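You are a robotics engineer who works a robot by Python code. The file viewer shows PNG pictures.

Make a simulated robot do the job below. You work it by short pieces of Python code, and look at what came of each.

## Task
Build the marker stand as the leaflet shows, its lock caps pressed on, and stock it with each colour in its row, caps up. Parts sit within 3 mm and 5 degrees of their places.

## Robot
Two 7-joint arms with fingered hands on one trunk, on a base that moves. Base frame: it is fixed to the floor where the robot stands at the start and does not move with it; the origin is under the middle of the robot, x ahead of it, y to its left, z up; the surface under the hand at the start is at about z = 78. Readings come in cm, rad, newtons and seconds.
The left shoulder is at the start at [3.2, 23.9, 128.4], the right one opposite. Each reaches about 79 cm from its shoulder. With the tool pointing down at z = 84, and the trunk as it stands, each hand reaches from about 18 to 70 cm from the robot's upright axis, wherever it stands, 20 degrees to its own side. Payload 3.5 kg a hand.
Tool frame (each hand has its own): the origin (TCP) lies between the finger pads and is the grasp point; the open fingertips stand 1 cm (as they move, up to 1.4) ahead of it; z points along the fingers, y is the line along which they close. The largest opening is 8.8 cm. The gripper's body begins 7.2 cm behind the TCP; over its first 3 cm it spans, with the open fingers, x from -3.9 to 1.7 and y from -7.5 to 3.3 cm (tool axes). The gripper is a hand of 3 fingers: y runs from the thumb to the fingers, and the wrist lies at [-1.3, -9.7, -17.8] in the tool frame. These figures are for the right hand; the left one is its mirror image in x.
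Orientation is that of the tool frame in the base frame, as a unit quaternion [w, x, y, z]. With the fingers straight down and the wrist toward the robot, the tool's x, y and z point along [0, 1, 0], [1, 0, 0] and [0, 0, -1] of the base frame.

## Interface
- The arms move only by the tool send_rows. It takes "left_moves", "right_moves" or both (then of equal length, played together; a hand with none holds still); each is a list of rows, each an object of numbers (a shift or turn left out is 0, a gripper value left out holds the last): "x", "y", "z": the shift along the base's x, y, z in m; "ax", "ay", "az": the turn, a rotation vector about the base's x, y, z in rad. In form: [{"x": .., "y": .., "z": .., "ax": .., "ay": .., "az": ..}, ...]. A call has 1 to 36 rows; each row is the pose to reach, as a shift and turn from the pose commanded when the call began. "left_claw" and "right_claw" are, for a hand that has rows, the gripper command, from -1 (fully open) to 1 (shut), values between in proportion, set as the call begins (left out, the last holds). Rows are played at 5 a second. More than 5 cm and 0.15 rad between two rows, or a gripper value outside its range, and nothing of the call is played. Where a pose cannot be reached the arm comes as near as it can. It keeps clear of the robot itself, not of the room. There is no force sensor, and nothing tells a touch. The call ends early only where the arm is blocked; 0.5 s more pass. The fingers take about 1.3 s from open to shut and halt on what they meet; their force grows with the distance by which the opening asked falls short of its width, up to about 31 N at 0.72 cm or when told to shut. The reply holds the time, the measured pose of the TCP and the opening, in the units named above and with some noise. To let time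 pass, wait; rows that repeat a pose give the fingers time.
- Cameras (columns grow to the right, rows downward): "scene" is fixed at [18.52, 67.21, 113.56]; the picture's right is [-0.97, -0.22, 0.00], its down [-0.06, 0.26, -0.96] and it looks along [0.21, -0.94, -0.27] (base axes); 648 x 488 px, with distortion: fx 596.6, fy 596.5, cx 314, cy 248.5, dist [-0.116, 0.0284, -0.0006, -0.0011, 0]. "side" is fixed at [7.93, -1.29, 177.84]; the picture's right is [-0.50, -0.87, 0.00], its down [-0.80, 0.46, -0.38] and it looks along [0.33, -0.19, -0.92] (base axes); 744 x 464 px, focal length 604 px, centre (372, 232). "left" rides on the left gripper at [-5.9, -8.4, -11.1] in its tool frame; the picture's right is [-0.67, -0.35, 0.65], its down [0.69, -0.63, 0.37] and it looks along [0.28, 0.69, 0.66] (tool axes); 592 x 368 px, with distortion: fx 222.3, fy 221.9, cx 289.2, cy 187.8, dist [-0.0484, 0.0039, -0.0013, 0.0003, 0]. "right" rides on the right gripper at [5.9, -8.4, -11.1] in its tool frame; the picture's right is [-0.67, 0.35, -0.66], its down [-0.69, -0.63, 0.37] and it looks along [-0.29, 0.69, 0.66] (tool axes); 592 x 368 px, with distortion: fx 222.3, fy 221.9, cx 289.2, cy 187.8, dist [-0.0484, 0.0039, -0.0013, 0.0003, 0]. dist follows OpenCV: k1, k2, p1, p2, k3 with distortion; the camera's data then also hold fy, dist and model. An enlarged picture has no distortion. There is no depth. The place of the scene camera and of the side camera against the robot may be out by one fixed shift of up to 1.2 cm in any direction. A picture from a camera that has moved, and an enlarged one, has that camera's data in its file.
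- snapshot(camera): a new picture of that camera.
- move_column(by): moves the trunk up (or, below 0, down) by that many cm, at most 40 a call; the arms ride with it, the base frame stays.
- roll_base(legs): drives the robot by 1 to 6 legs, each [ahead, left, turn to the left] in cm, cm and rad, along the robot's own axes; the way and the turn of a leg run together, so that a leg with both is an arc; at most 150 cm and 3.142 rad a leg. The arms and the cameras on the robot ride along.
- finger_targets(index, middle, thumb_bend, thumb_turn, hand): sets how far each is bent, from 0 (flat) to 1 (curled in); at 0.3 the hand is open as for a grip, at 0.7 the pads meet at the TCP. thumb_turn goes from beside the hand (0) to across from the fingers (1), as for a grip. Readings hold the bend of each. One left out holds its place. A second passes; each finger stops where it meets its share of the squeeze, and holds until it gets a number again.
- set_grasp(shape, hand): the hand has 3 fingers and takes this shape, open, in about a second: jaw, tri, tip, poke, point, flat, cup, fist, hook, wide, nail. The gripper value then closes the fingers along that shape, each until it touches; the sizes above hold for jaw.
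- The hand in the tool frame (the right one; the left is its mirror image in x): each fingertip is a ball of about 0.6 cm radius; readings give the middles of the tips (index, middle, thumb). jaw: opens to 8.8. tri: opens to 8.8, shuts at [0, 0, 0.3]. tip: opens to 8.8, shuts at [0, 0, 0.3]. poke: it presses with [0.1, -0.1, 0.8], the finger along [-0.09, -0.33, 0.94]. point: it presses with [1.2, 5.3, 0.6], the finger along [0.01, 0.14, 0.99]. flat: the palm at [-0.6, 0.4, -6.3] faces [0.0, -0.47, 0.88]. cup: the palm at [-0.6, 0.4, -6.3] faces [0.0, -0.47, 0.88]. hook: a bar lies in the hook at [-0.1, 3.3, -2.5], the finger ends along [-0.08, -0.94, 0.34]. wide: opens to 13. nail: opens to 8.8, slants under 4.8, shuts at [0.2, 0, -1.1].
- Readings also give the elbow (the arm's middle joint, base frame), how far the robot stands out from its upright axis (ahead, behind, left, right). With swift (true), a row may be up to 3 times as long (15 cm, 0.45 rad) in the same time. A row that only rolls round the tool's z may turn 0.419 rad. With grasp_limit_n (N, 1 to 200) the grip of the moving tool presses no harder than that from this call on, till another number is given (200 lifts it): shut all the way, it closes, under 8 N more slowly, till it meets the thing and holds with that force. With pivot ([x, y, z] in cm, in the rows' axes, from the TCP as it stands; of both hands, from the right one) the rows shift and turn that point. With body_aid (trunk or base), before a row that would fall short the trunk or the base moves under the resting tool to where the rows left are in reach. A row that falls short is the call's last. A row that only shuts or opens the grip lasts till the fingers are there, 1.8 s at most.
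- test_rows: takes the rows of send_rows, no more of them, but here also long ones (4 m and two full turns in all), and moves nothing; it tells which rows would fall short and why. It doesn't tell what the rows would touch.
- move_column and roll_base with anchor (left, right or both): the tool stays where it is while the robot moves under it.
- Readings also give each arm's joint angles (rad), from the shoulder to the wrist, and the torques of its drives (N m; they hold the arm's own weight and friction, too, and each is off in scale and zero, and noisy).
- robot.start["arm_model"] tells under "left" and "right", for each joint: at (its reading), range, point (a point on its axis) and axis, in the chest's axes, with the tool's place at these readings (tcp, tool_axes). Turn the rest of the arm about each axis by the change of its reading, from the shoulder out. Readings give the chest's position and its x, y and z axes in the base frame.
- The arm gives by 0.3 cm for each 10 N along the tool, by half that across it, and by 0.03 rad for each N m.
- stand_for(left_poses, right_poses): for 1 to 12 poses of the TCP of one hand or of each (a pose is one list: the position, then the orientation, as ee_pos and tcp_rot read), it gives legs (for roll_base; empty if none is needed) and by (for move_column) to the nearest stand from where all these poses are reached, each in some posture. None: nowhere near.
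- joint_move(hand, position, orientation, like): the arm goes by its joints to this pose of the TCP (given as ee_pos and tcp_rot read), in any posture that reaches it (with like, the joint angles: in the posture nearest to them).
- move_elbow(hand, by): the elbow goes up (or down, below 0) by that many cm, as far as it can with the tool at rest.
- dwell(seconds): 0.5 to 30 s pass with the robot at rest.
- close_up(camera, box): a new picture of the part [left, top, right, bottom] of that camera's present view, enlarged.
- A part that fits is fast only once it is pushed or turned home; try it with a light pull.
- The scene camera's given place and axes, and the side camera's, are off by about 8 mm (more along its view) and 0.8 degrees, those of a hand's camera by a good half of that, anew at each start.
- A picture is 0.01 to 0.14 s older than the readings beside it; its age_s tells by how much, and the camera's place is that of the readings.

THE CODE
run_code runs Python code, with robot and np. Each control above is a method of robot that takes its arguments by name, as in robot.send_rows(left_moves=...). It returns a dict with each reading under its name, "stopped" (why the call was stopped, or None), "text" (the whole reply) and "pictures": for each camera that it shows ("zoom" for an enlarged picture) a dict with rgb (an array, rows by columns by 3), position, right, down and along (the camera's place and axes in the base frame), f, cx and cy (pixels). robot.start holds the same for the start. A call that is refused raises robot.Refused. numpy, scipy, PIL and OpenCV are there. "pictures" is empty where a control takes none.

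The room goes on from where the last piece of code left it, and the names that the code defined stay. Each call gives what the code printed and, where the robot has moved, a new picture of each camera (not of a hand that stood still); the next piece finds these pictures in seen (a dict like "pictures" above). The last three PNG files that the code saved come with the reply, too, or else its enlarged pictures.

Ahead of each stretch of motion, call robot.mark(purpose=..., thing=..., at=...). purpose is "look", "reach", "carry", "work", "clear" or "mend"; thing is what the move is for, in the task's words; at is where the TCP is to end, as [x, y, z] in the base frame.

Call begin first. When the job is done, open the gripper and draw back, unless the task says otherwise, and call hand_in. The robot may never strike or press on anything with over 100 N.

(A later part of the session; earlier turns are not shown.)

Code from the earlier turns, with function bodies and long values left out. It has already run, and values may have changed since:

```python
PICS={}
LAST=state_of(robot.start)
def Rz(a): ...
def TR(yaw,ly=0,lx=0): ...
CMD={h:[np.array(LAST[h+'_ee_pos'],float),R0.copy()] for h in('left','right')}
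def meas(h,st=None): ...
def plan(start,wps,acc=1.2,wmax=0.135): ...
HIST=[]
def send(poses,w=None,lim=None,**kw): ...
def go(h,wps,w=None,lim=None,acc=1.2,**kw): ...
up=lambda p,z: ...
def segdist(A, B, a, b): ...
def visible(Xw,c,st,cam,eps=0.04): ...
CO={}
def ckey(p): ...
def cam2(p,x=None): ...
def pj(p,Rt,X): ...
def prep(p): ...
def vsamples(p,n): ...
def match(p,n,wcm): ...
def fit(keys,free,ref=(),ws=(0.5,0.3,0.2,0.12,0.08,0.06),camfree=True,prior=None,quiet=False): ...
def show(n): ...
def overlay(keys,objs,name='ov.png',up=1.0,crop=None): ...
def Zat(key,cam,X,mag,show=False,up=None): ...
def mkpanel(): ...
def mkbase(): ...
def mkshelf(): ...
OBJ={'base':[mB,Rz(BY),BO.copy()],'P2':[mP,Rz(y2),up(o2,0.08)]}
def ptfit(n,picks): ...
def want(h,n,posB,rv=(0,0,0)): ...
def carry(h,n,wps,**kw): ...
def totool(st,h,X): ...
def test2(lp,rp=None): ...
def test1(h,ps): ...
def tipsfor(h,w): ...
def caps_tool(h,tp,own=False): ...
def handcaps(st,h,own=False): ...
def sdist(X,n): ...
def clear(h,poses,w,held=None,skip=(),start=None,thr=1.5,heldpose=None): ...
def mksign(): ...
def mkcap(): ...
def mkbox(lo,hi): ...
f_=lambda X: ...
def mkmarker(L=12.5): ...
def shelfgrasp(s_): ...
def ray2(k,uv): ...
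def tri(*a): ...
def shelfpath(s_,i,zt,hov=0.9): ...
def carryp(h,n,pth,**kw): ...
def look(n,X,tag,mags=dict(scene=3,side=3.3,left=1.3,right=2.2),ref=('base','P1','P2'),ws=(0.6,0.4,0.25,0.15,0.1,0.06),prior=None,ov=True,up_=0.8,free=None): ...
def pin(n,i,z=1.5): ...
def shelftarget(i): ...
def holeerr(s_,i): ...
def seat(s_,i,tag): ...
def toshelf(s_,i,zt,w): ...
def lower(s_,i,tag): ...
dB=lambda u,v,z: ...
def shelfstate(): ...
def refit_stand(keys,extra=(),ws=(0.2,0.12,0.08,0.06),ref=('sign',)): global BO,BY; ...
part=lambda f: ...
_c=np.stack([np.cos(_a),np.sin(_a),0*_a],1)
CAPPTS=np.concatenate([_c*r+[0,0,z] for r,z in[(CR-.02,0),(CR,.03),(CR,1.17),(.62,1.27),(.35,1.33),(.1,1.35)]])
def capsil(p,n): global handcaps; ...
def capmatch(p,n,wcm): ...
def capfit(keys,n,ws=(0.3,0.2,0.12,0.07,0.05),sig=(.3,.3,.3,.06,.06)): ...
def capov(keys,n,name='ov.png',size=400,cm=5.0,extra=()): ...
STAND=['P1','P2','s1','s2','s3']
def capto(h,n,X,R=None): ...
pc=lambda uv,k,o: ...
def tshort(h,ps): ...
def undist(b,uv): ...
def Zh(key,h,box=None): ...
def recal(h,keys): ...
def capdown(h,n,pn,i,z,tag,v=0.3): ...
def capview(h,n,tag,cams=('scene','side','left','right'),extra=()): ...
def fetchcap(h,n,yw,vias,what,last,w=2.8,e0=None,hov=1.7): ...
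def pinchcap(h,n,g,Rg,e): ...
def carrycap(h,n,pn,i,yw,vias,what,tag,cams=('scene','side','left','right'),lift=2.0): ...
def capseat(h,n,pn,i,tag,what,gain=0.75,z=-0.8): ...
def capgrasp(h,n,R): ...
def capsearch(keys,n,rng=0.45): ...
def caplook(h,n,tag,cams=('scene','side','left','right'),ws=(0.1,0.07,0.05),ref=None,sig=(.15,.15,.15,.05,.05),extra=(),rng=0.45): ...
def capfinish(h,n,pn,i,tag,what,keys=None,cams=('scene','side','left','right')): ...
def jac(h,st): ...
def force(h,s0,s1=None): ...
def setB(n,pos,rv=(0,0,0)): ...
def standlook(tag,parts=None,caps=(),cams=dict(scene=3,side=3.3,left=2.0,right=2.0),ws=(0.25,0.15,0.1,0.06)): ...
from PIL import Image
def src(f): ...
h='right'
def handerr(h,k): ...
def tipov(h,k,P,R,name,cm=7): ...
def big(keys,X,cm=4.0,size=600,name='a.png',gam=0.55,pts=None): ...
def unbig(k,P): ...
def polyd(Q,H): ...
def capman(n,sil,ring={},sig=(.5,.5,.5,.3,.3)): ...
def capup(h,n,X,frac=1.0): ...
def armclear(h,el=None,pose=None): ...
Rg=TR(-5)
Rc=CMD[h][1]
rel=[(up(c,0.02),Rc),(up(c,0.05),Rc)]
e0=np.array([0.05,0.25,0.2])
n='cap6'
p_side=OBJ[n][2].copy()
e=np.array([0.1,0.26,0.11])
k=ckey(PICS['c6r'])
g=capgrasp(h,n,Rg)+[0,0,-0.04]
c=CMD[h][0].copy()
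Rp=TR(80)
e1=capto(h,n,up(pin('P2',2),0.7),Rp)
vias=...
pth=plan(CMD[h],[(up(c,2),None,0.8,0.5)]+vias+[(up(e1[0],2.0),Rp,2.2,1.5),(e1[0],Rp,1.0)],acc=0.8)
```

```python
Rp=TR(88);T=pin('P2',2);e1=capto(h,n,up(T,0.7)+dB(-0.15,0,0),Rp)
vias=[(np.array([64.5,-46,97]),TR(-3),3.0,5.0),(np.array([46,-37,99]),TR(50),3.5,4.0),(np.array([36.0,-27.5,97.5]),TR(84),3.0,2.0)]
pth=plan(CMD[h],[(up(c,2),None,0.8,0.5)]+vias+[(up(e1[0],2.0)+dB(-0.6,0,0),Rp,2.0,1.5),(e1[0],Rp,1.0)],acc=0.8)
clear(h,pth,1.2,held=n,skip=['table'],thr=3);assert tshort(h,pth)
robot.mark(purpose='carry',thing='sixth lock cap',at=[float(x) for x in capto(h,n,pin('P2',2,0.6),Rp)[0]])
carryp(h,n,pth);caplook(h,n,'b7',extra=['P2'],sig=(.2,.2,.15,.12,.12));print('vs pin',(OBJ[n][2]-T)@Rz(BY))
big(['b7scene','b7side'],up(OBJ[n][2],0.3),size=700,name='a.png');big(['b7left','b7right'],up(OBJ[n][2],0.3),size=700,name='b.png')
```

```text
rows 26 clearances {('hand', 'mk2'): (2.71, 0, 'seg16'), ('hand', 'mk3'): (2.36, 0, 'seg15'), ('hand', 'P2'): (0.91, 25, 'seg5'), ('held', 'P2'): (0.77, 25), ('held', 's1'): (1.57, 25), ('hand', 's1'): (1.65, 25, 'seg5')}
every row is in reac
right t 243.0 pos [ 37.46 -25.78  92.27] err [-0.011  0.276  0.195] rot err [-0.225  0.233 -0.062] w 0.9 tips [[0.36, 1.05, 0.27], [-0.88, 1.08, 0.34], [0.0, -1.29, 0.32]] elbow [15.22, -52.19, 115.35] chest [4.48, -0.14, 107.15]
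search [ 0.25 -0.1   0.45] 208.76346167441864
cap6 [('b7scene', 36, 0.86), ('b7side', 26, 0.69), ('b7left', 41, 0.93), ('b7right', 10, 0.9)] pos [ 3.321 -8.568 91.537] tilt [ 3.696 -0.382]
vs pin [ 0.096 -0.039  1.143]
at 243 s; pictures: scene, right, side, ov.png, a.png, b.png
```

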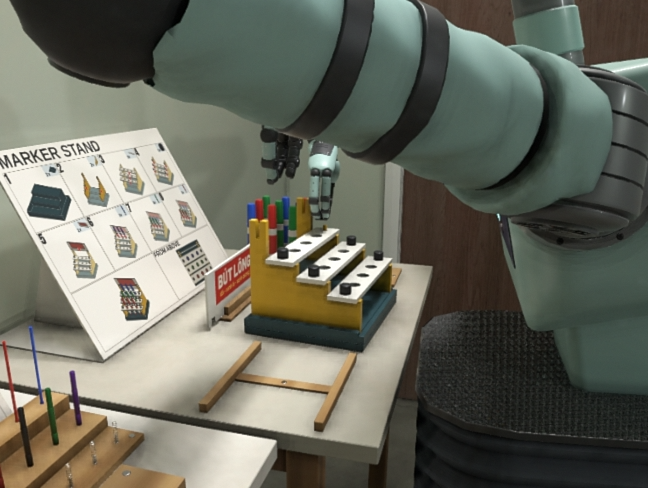

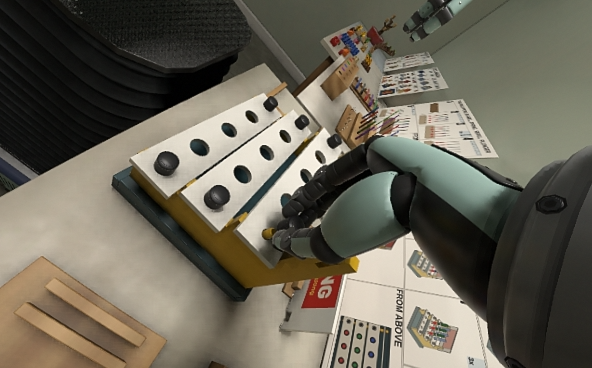

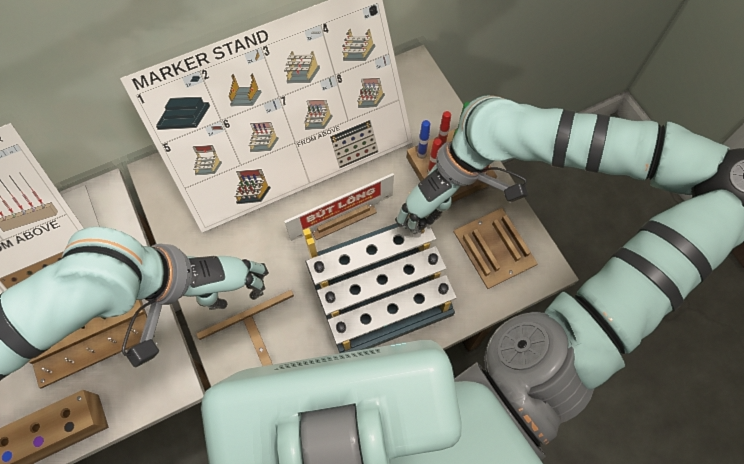

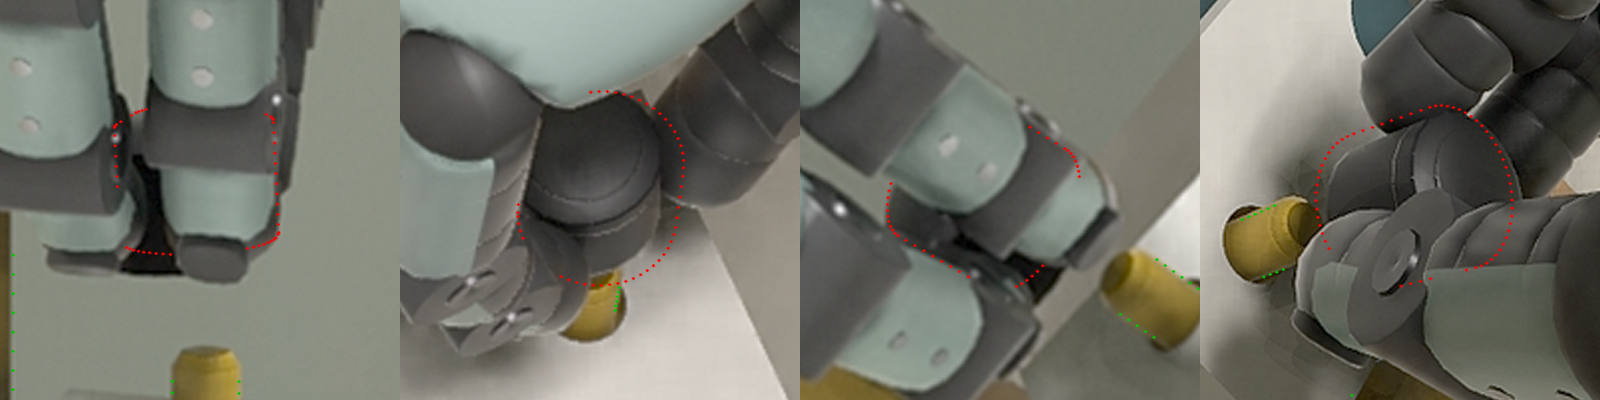

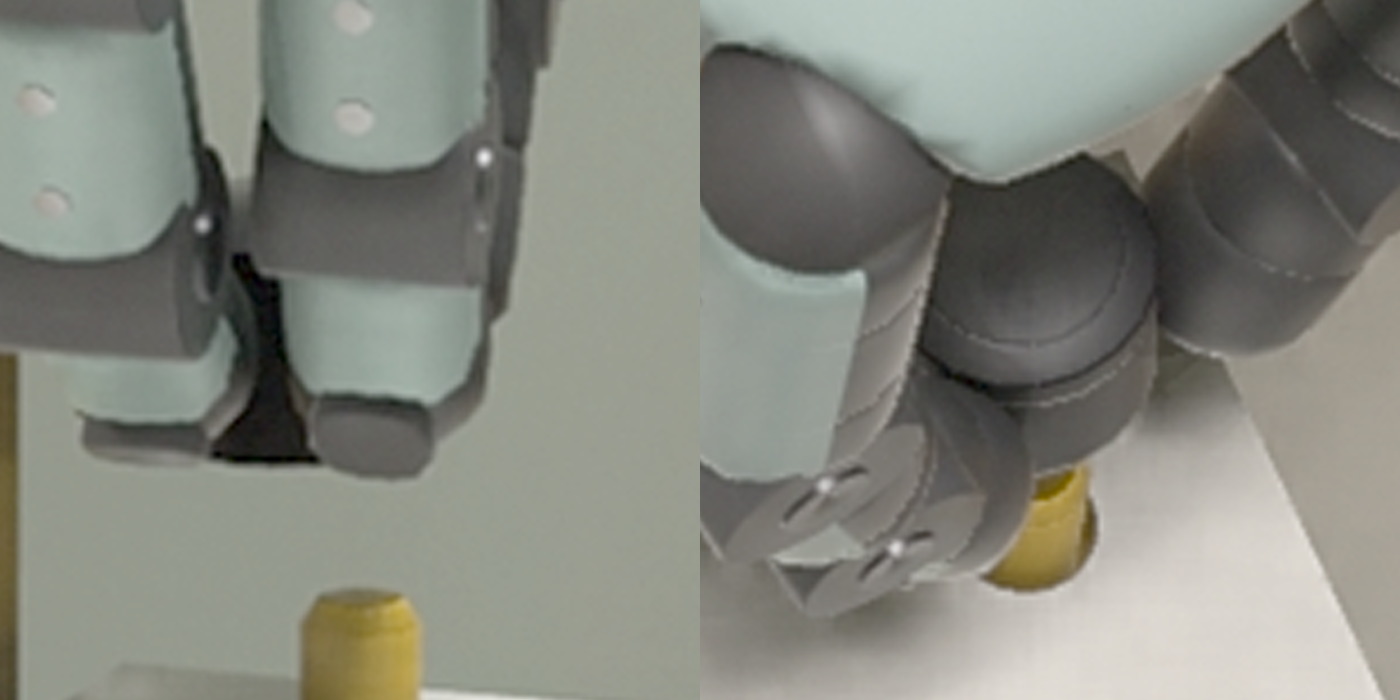

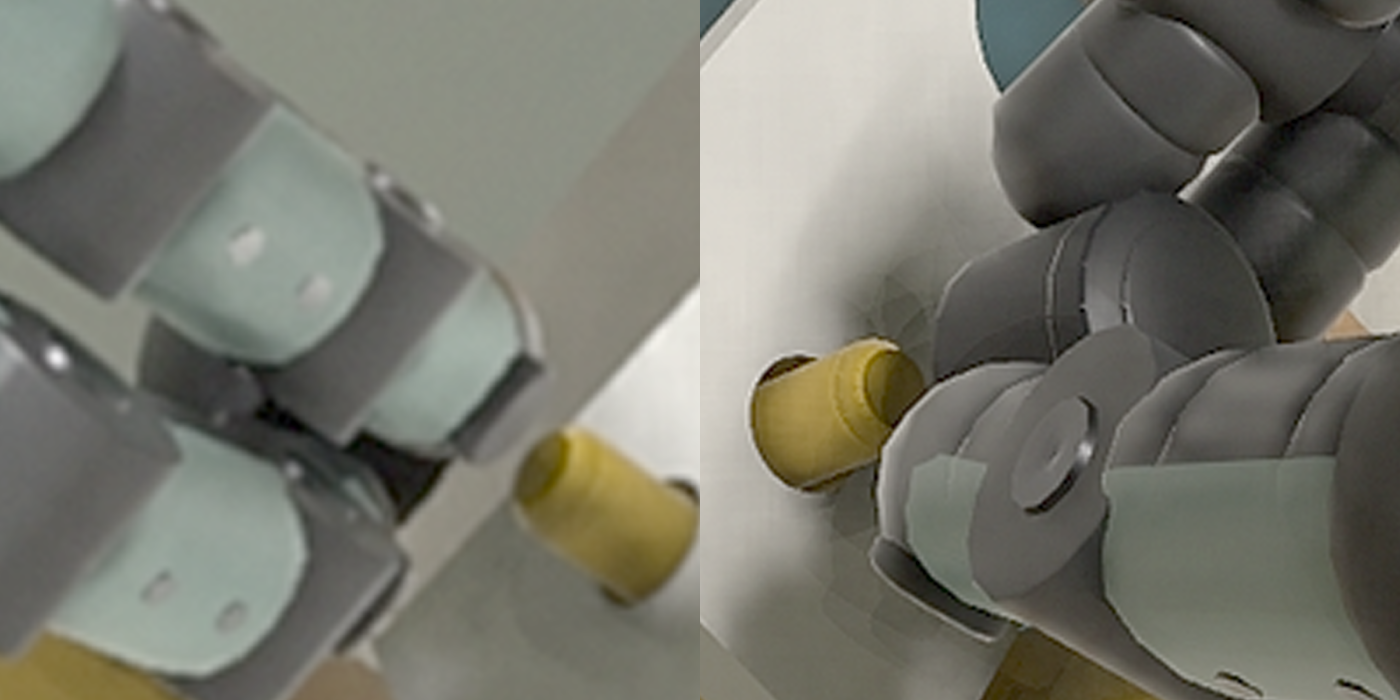

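```python
capman(n,{'b7scene':[(215,461),(260,464),(310,464)],
 'b7side':[(445,215),(457,270),(455,340),(443,410),(410,447),(375,465),(340,473)],
 'b7right':[(236,370),(235,335),(243,292),(272,260),(340,230),(400,205),(440,192),(480,197),(520,225),(550,270),(572,330)],
 'b7left':[(398,522),(425,497),(447,465),(137,385),(142,345),(155,315)]},
 {'b7side':[(240,320),(280,340),(330,347),(380,325),(415,285),(428,240),(415,190)],'b7right':[(465,200),(440,225),(425,265),(425,315)]})
print('vs pin',(OBJ[n][2]-T)@Rz(BY))
capov(['b7scene','b7side','b7left','b7right'],n,extra=['P2'],cm=4)
tg=capup(h,n,up(T,0.28),0.8)
clear(h,[tg,(up(tg[0],-1.05),tg[1])],1.2,skip=[n])
```

```text
cap6 rms 0.02853414838731657 pos [ 3.495 -8.483 91.43 ] tilt [5.737 4.105]
vs pin [0.27  0.047 1.035]
rows 2 clearances {('hand', 'P2'): (0.25, 1, 'seg5'), ('hand', 's1'): (-0.21, 1, 'seg10')}
at 243 s; pictures: ov.png
```

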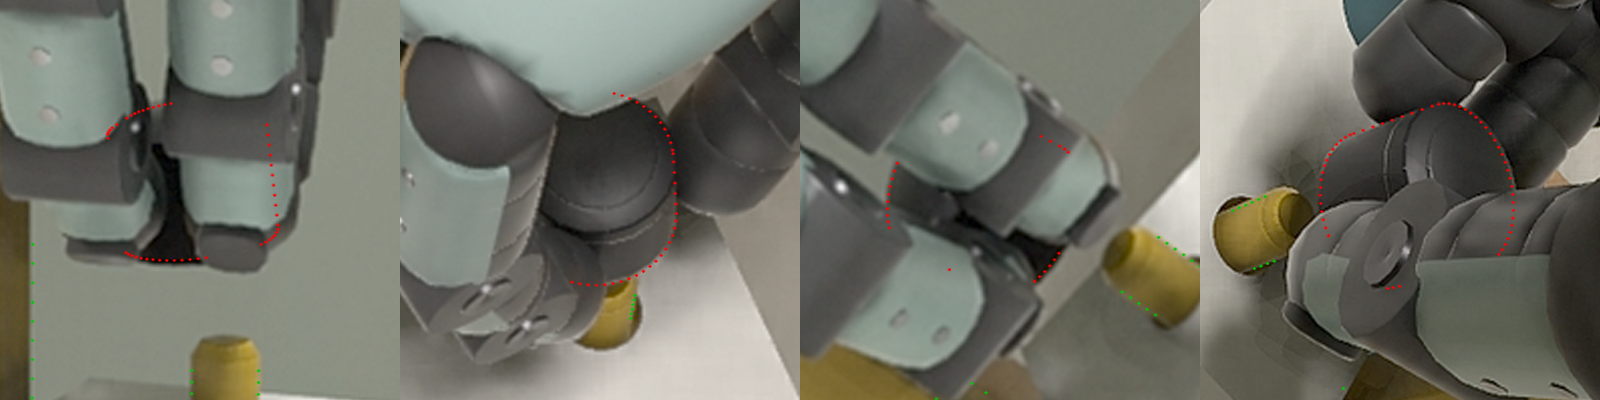

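```python
tg=capup(h,n,up(T,0.25),0.85)
carry(h,n,[(tg[0],tg[1],0.35)])
X=up(OBJ[n][2],0.3);ks=[]
for c_ in('scene','side','left','right'):
    if c_ in('left','right'):
        Zat('b8'+c_+'w',c_,X,1.3 if c_==h else 2.2);fit(['b8'+c_+'w'],[],STAND,ws=(0.35,0.2,0.12,0.08,0.06),quiet=True)
    Zat('b8'+c_,c_,X,3.5 if c_==h else 6);ks.append('b8'+c_)
capov(ks,n,extra=['P2'],cm=4);print('pred vs pin',(OBJ[n][2]-T)@Rz(BY))
big(ks[:2],X,size=700,name='a.png');big(ks[2:],X,size=700,name='b.png')
```

```text
right t 243.8 pos [ 37.09 -25.89  91.74] err [-0.049  0.205  0.48 ] rot err [-0.229  0.001 -0.075] w 0.9 tips [[0.36, 1.05, 0.27], [-0.88, 1.08, 0.34], [0.0, -1.29, 0.32]] elbow [13.32, -52.1, 116.39] chest [4.38, -0.14, 107.11]
pred vs pin [0.   0.   0.25]
at 244 s; pictures: scene, right, side, ov.png, a.png, b.png
```

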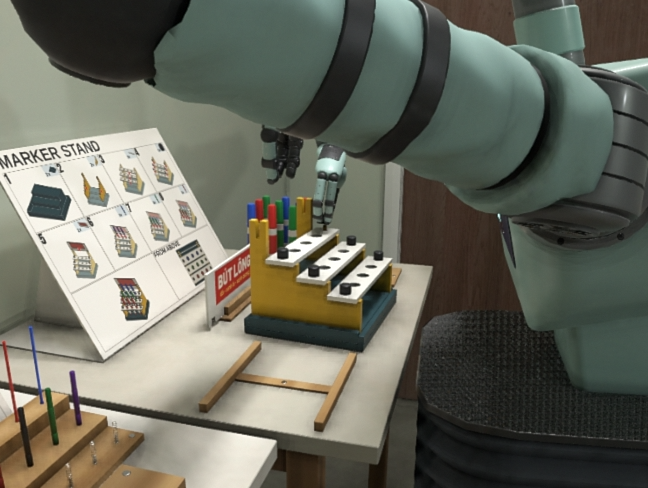

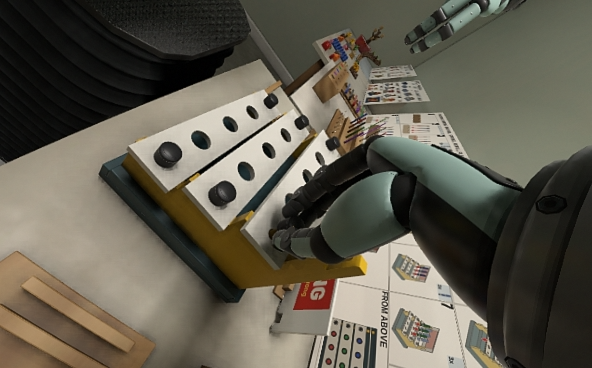

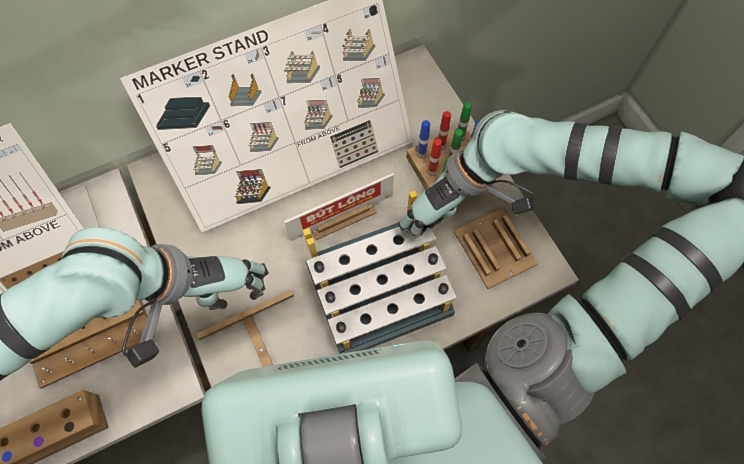

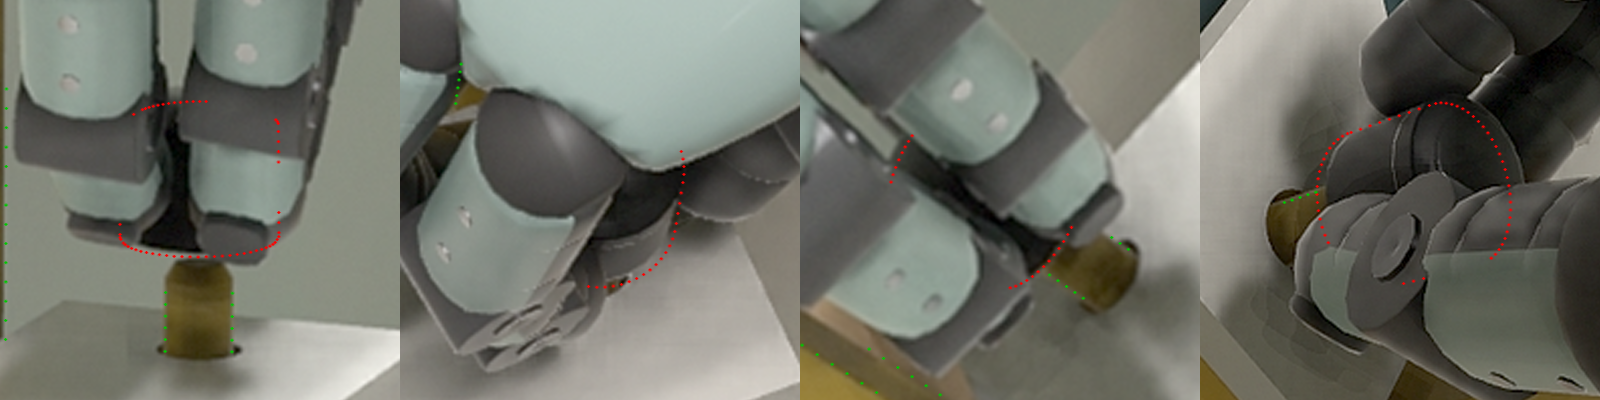

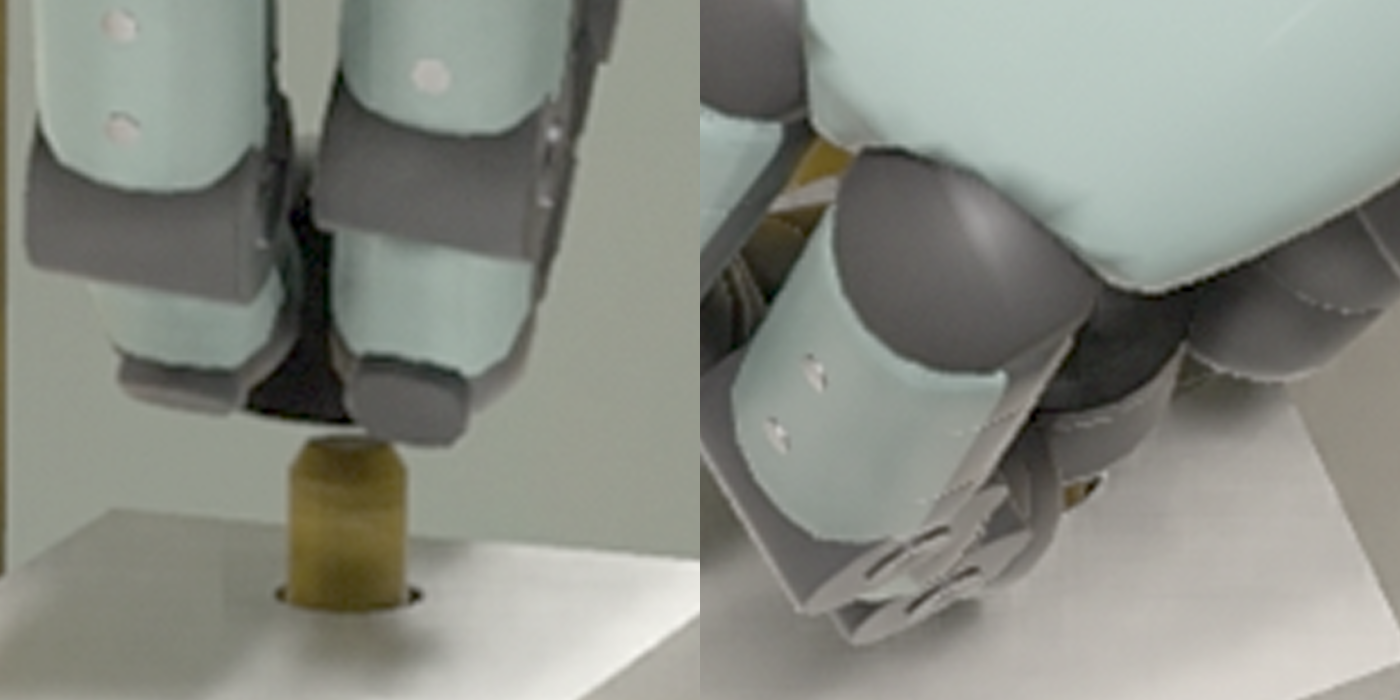

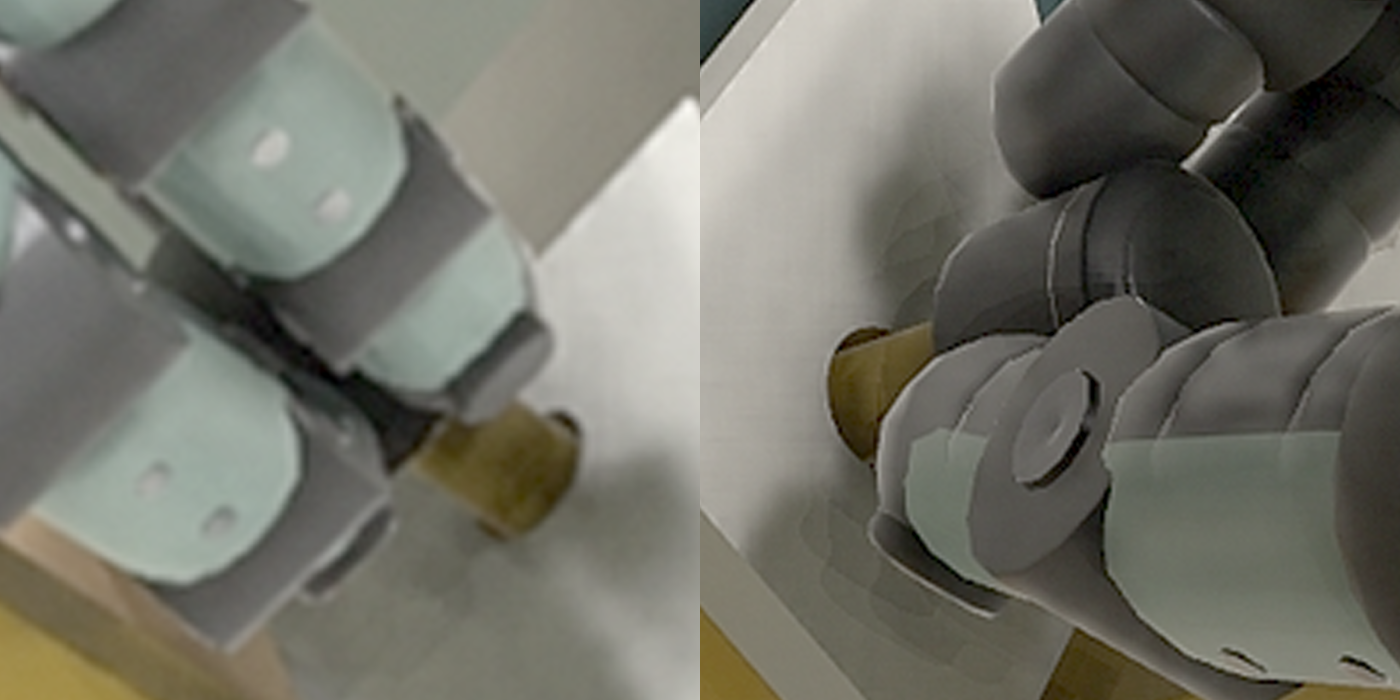

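```python
capman(n,{'b8scene':[(245,412),(290,421),(340,426)],
 'b8side':[(485,345),(472,400),(452,435),(420,462),(375,481)],
 'b8right':[(235,335),(235,298),(248,258),(272,232),(340,203),(400,178),(440,161),(480,165),(525,195),(560,245),(579,305)],
 'b8left':[(392,468),(420,445),(443,418),(147,268),(162,230)]},
 {'b8right':[(468,170),(442,195),(430,235),(428,285)]},sig=(.15,.15,.15,.03,.03))
e=(OBJ[n][2]-T)@Rz(BY);print('vs pin',e)
capov(ks,n,extra=['P2'],cm=4,name='a.png')
if np.linalg.norm(e[:2])<0.15:
    s0=LAST;capseat(h,n,'P2',2,'b9','sixth lock cap',z=-0.6,gain=0.9);print(force(h,s0))
```

```text
cap6 rms 0.021401817196617486 pos [ 3.254 -8.476 90.754] tilt [-0.858  3.789]
vs pin [0.029 0.053 0.36 ]
right t 245.3 pos [ 37.01 -25.87  90.71] err [-0.096  0.269  0.41 ] rot err [-0.225  0.23  -0.069] w 0.9 tips [[0.36, 1.05, 0.27], [-0.88, 1.08, 0.34], [0.0, -1.29, 0.32]] elbow [13.7, -52.24, 116.31] chest [4.41, -0.14, 107.11]
torques [5.23, 6.19, 5.84, -0.65, 0.11, 0.34, -0.03] [5.5, 6.56, 5.74, -1.32, 0.2, 0.23, -0.03]
[ 0.653 -1.226  0.464]
at 246 s; pictures: scene, right, side, a.png, ov.png
```

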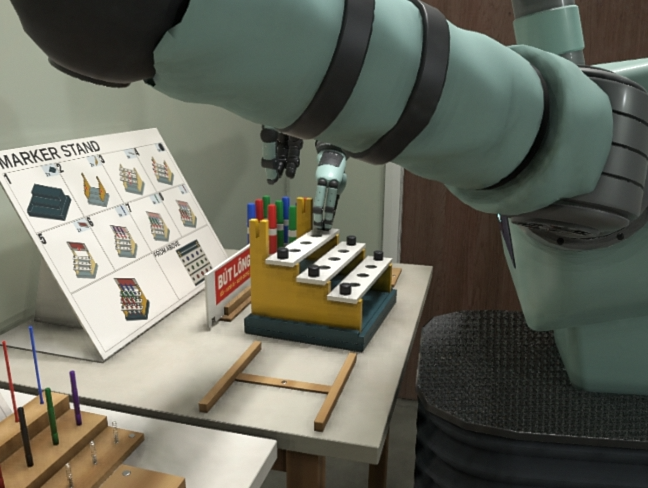

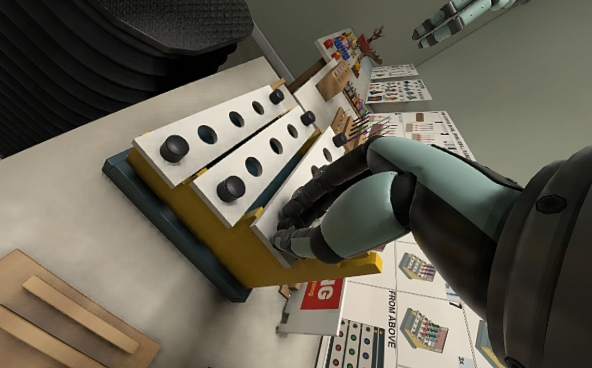

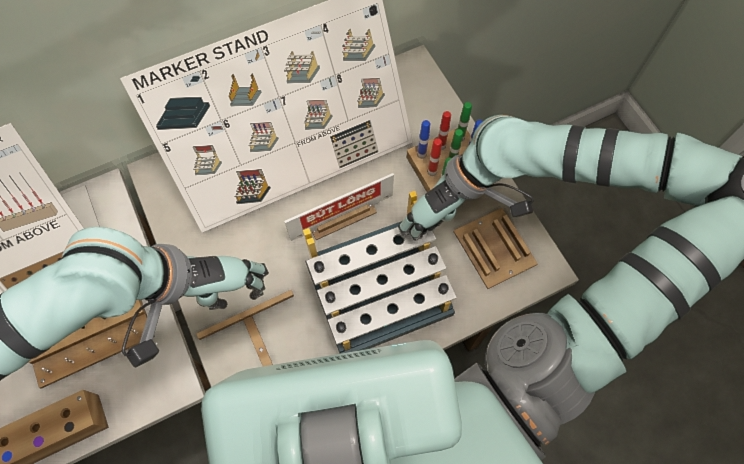

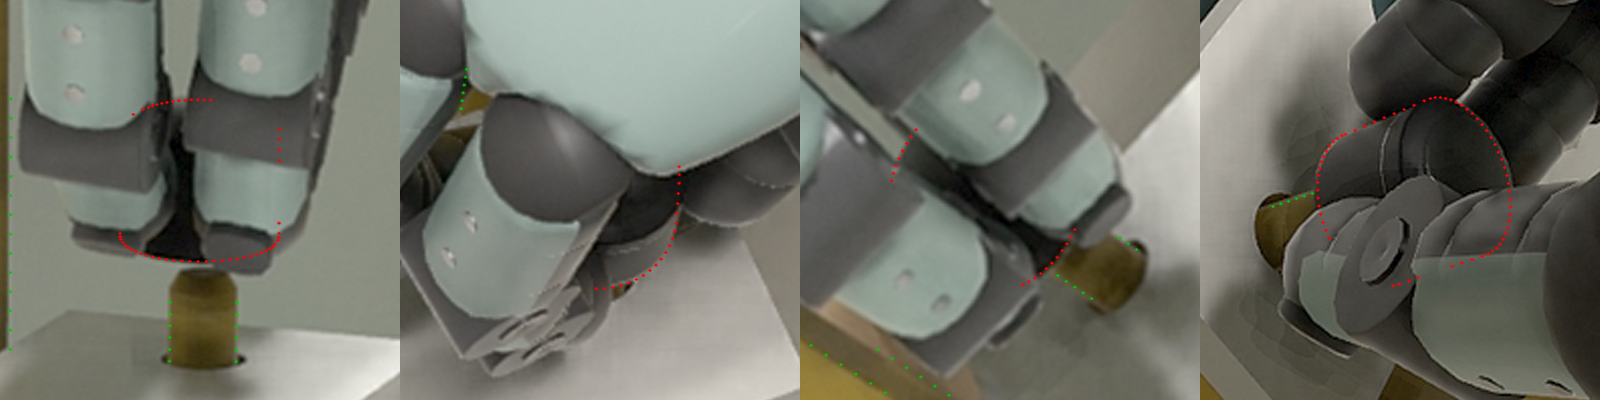

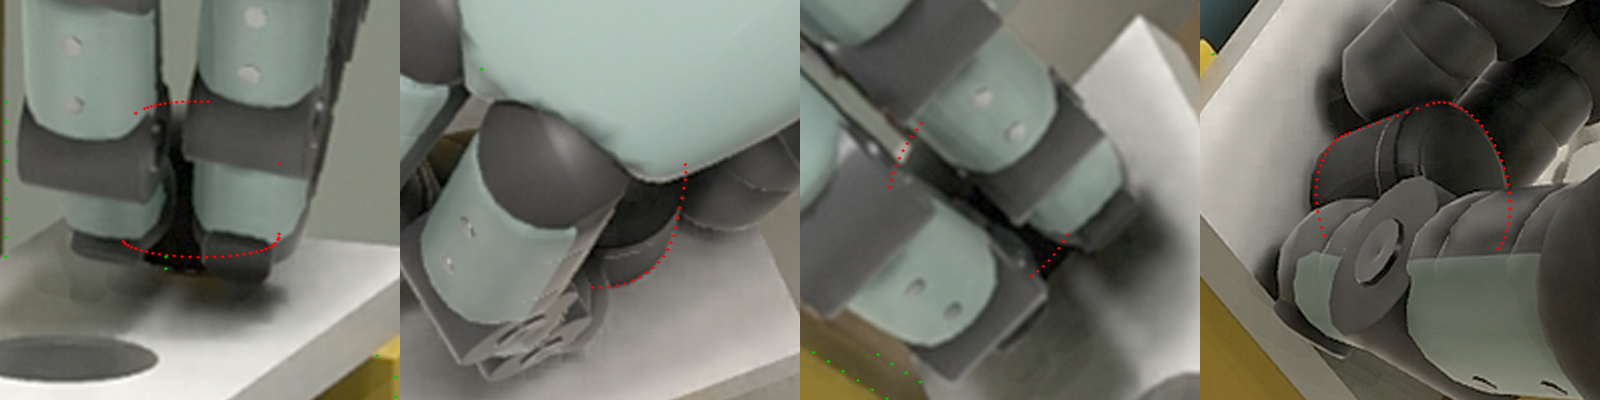

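```python
import types
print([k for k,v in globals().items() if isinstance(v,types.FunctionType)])
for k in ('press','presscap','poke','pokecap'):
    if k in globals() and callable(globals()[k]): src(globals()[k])
for st in HIST:
    if 155<st['time']<182: print(st['time'],st['left_shape'],st['left_ee_pos'],st['left_bend'],st['left_fingertips'])
Image.fromarray(seen['side']['rgb']).save('a.png')
```

```text
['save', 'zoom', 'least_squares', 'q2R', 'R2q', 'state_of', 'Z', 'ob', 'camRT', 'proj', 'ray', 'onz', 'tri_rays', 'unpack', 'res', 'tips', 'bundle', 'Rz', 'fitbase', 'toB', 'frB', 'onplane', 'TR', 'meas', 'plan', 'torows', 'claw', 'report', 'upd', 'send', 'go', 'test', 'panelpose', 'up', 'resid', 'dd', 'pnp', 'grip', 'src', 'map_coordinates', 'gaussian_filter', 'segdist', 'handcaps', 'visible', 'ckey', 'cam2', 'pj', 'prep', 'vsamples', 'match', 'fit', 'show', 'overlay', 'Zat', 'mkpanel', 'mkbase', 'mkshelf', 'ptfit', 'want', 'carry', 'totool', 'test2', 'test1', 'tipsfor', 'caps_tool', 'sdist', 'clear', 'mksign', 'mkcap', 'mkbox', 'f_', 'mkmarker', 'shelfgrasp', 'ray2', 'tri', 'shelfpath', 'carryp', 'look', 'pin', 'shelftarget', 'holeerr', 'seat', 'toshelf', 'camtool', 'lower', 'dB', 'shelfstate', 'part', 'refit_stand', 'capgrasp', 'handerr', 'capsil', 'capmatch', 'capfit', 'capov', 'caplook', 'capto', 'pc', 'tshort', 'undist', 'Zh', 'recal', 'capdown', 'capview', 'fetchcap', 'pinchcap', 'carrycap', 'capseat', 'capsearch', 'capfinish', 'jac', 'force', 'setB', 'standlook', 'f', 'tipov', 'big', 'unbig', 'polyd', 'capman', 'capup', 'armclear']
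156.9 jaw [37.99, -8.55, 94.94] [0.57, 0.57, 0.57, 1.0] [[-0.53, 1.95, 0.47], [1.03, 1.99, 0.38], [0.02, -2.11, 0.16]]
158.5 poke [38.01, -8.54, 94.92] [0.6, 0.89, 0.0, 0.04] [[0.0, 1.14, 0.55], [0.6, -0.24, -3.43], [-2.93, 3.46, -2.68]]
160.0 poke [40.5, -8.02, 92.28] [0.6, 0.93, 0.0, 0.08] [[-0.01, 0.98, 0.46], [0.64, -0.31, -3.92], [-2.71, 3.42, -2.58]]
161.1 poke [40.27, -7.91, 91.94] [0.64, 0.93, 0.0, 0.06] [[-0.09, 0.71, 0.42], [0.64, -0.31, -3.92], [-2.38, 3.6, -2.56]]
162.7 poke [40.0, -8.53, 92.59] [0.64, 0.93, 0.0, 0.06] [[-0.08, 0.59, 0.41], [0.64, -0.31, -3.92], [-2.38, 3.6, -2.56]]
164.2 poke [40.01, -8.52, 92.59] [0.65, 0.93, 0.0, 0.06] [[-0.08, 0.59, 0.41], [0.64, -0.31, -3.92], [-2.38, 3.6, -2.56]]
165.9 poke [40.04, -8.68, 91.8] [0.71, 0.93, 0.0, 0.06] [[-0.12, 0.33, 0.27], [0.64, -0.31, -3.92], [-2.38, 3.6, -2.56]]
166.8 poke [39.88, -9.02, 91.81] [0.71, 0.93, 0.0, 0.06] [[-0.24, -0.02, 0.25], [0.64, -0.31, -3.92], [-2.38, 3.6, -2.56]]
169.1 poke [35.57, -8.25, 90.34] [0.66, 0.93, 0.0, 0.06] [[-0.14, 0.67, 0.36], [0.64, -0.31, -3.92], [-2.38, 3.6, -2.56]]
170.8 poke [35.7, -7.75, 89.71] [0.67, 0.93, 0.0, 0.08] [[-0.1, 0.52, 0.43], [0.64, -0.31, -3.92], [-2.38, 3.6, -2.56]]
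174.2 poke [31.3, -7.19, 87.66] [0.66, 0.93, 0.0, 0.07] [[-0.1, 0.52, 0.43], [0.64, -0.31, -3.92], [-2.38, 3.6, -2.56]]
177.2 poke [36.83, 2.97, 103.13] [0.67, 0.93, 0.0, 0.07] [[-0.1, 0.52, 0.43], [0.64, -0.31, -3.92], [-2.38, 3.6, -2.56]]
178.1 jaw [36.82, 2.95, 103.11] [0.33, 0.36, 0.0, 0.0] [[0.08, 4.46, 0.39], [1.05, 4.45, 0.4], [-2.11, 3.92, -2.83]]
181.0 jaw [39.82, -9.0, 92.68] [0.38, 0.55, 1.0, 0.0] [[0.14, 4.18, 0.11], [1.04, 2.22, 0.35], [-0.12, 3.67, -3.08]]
at 246 s; pictures: a.png
```

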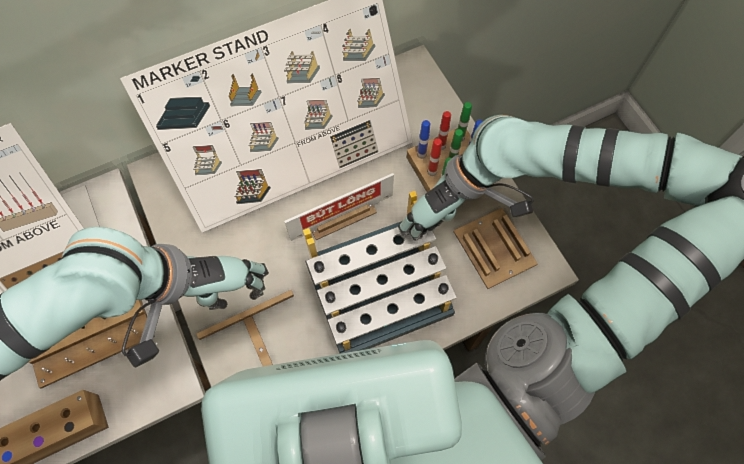

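```python
OBJ['cap6'][2]=up(pin('P2',2),-0.8)
c=CMD[h][0].copy();Rc=CMD[h][1];Rp=TR(82);WP=7.0
TH=np.array([0,-WP/2-0.62,0.15])
e=np.array([0.0,0.2,0.13])
def thumbpose(n,gap,e,TH=TH): return up(OBJ[n][2],1.35+0.6+gap)-Rp@TH-e
rel=[(up(c,0.05),Rc),(up(c,0.15),Rc)];up1=plan(rel[-1],[(up(c,2.2),None,1.0)])
hp=thumbpose('cap6',0.6,e)
pth=plan(up1[-1],[(hp+dB(0,-1.5,0.7),Rp,1.0,1.0),(hp,Rp,0.6)])
clear(h,up1,2.8,start=rel[-1],skip=['cap6']);clear(h,pth+[(up(hp,-0.6),Rp)],WP,start=up1[-1]);clear(h,pth,3,start=up1[-1]);assert tshort(h,rel+up1+pth)
robot.mark(purpose='clear',thing='sixth lock cap',at=[float(x) for x in up(c,2.2)])
send({h:rel},{h:2.8});send({h:up1})
robot.mark(purpose='reach',thing='right lock cap on the top shelf, to press it',at=[float(x) for x in hp])
send({h:pth},{h:WP},lim=200)
Zh('Hf',h);fit(['Hf'],[],STAND+['base'],ws=(0.4,0.2,0.12,0.08,0.06));e=handerr(h,'Hf')
X=up(OBJ['cap6'][2],1.5);Zat('u1','scene',X,6);Zat('u2','right',X,3.5);Zat('u3','left',X,6)
tip=CMD[h][0]+e+Rp@np.array(LAST[h+'_fingertips'][2]);print('thumb vs cap top',(tip-up(OBJ['cap6'][2],1.35))@Rz(BY))
big(['u1','u2'],X,cm=6,size=700,pts=np.concatenate([tip+_c[::4]*0.6,tip+_c[::4][:,[0,2,1]]*0.6]))
```

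```text
rows 3 clearances {('hand', 'P2'): (0.92, 0, 'seg5'), ('hand', 's1'): (0.32, 0, 'seg0')}
rows 7 clearances {('hand', 'cap6'): (-0.07, 6, 'seg10'), ('hand', 'P2'): (0.3, 6, 'seg10'), ('hand', 's1'): (1.16, 6, 'seg5')}
rows 6 clearances {('hand', 'cap6'): (0.77, 5, 'seg11'), ('hand', 'P2'): (1.3, 4, 'seg11')}
every row is in reac
right t 247.3 pos [ 36.94 -26.    90.82] err [-0.166  0.139  0.37 ] rot err [-0.219  0.233 -0.184] w 2.44 tips [[0.5, 2.05, 0.35], [-0.93, 1.99, 0.46], [0.0, -2.13, 0.35]] elbow [13.54, -52.17, 116.52] chest [4.41, -0.14, 107.11]
right t 248.4 pos [ 37.01 -25.95  92.81] err [-0.096  0.189  0.31 ] rot err [-0.219  0.233 -0.184] w 2.44 tips [[0.5, 2.05, 0.35], [-0.93, 1.99, 0.46], [0.0, -2.13, 0.35]] elbow [13.1, -52.05, 116.99] chest [4.41, -0.14, 107.11]
right t 249.9 pos [ 37.89 -21.79  92.5 ] err [-0.081  0.242  0.335] rot err [-0.237 -0.098 -0.024] w 7.3 tips [[0.53, 4.05, 0.49], [-0.88, 4.1, 0.43], [-0.07, -4.21, 0.31]] elbow [17.69, -51.78, 114.72] chest [4.52, -0.06, 107.07]
inliers []
 cam right [ 0.038 -0.035 -0.262] [-0.099  0.119  0.018]
hand error [-0.041  0.278  0.201] reading error [-0.081  0.242  0.335]
thumb vs cap top [ 0.018 -0.019  1.111]
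at 250 s; pictures: scene, right, side, a.png
```

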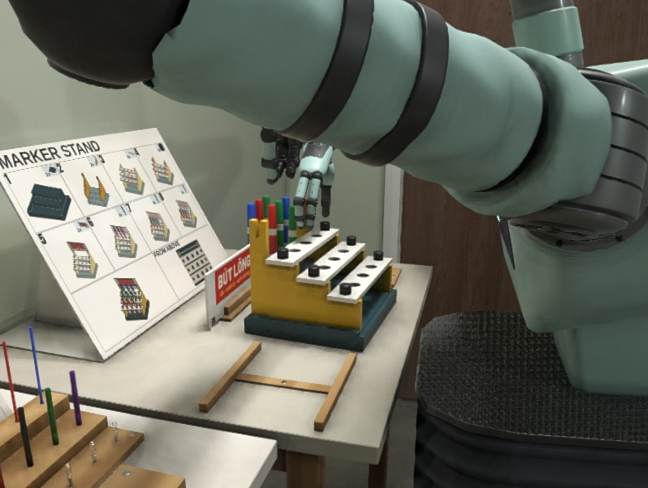

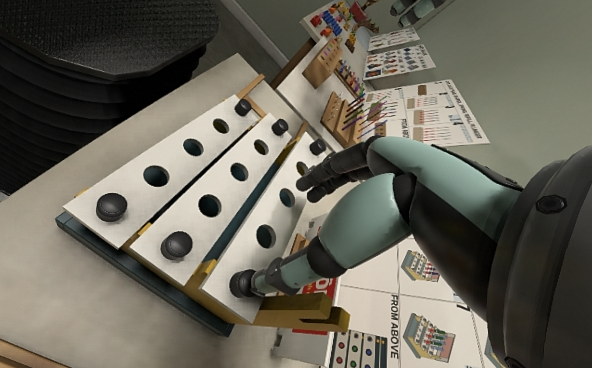

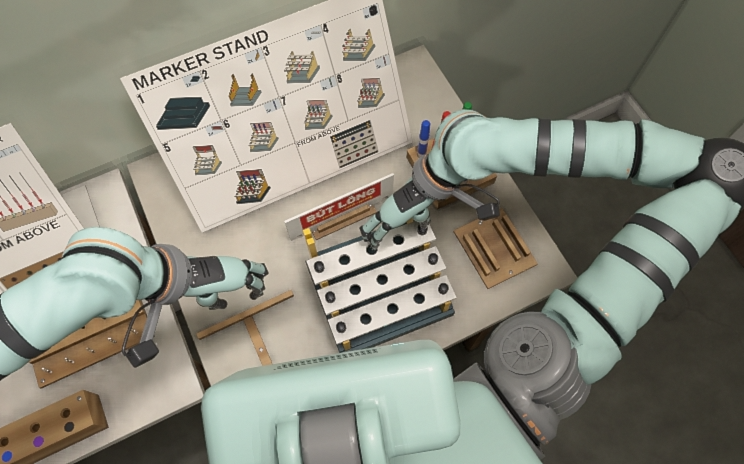

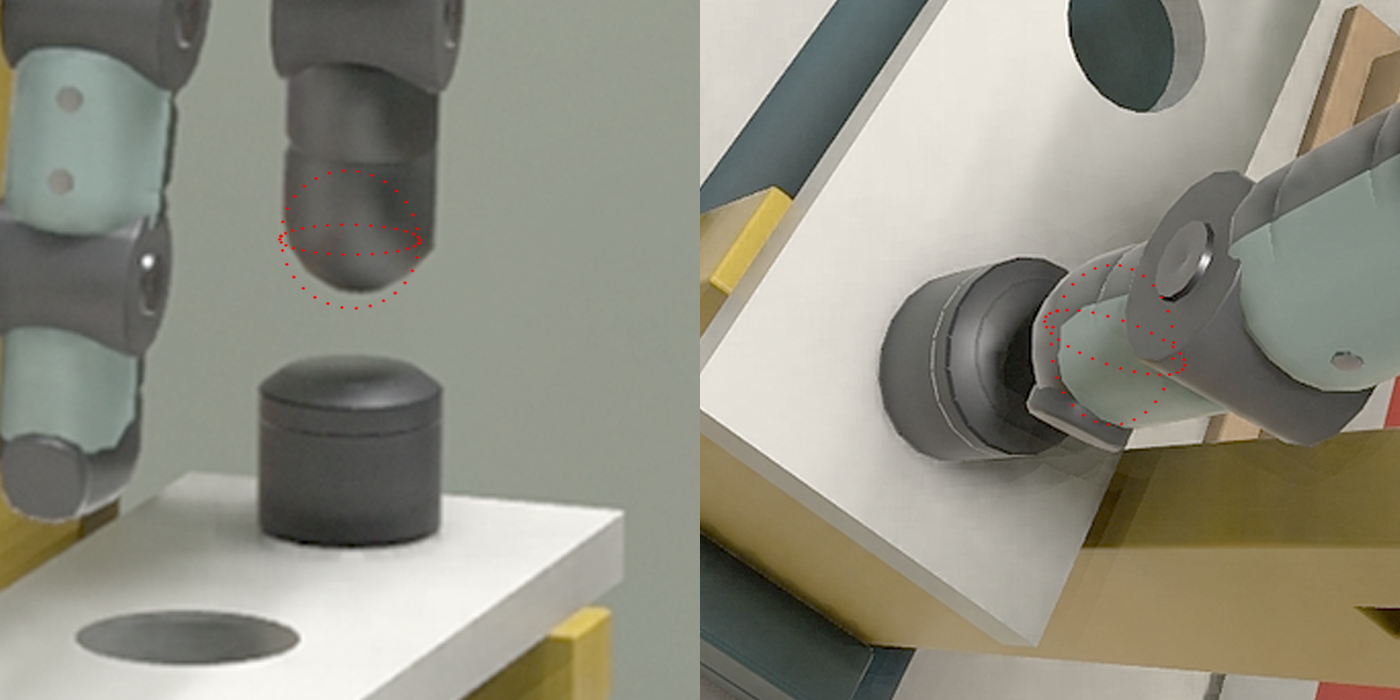

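```python
c=CMD[h][0].copy();s0=LAST;hp6=c.copy()
robot.mark(purpose='work',thing='right lock cap on the top shelf',at=[float(x) for x in up(c,-0.65)])
go(h,[(up(c,-1.45),None,0.3)]);F=force(h,s0);print('force',F,F@Rz(BY))
Zat('u1','scene',X,6);Zat('u2','right',X,3.5)
big(['u1','u2'],X,cm=6,size=700,pts=CAPPTS[::6]+OBJ['cap6'][2])
```

```text
right t 251.4 pos [ 37.91 -21.68  91.56] err [-0.061  0.352  0.845] rot err [-1.029  0.072 -0.261] w 7.11 tips [[0.53, 4.05, 0.49], [-0.88, 4.1, 0.43], [-0.16, -4.36, 0.21]] elbow [18.26, -51.85, 114.39] chest [4.4, -0.04, 107.07]
force [-0.46  -0.696 14.712] [-0.359 -0.753 14.712]
at 251 s; pictures: scene, right, side, a.png
```

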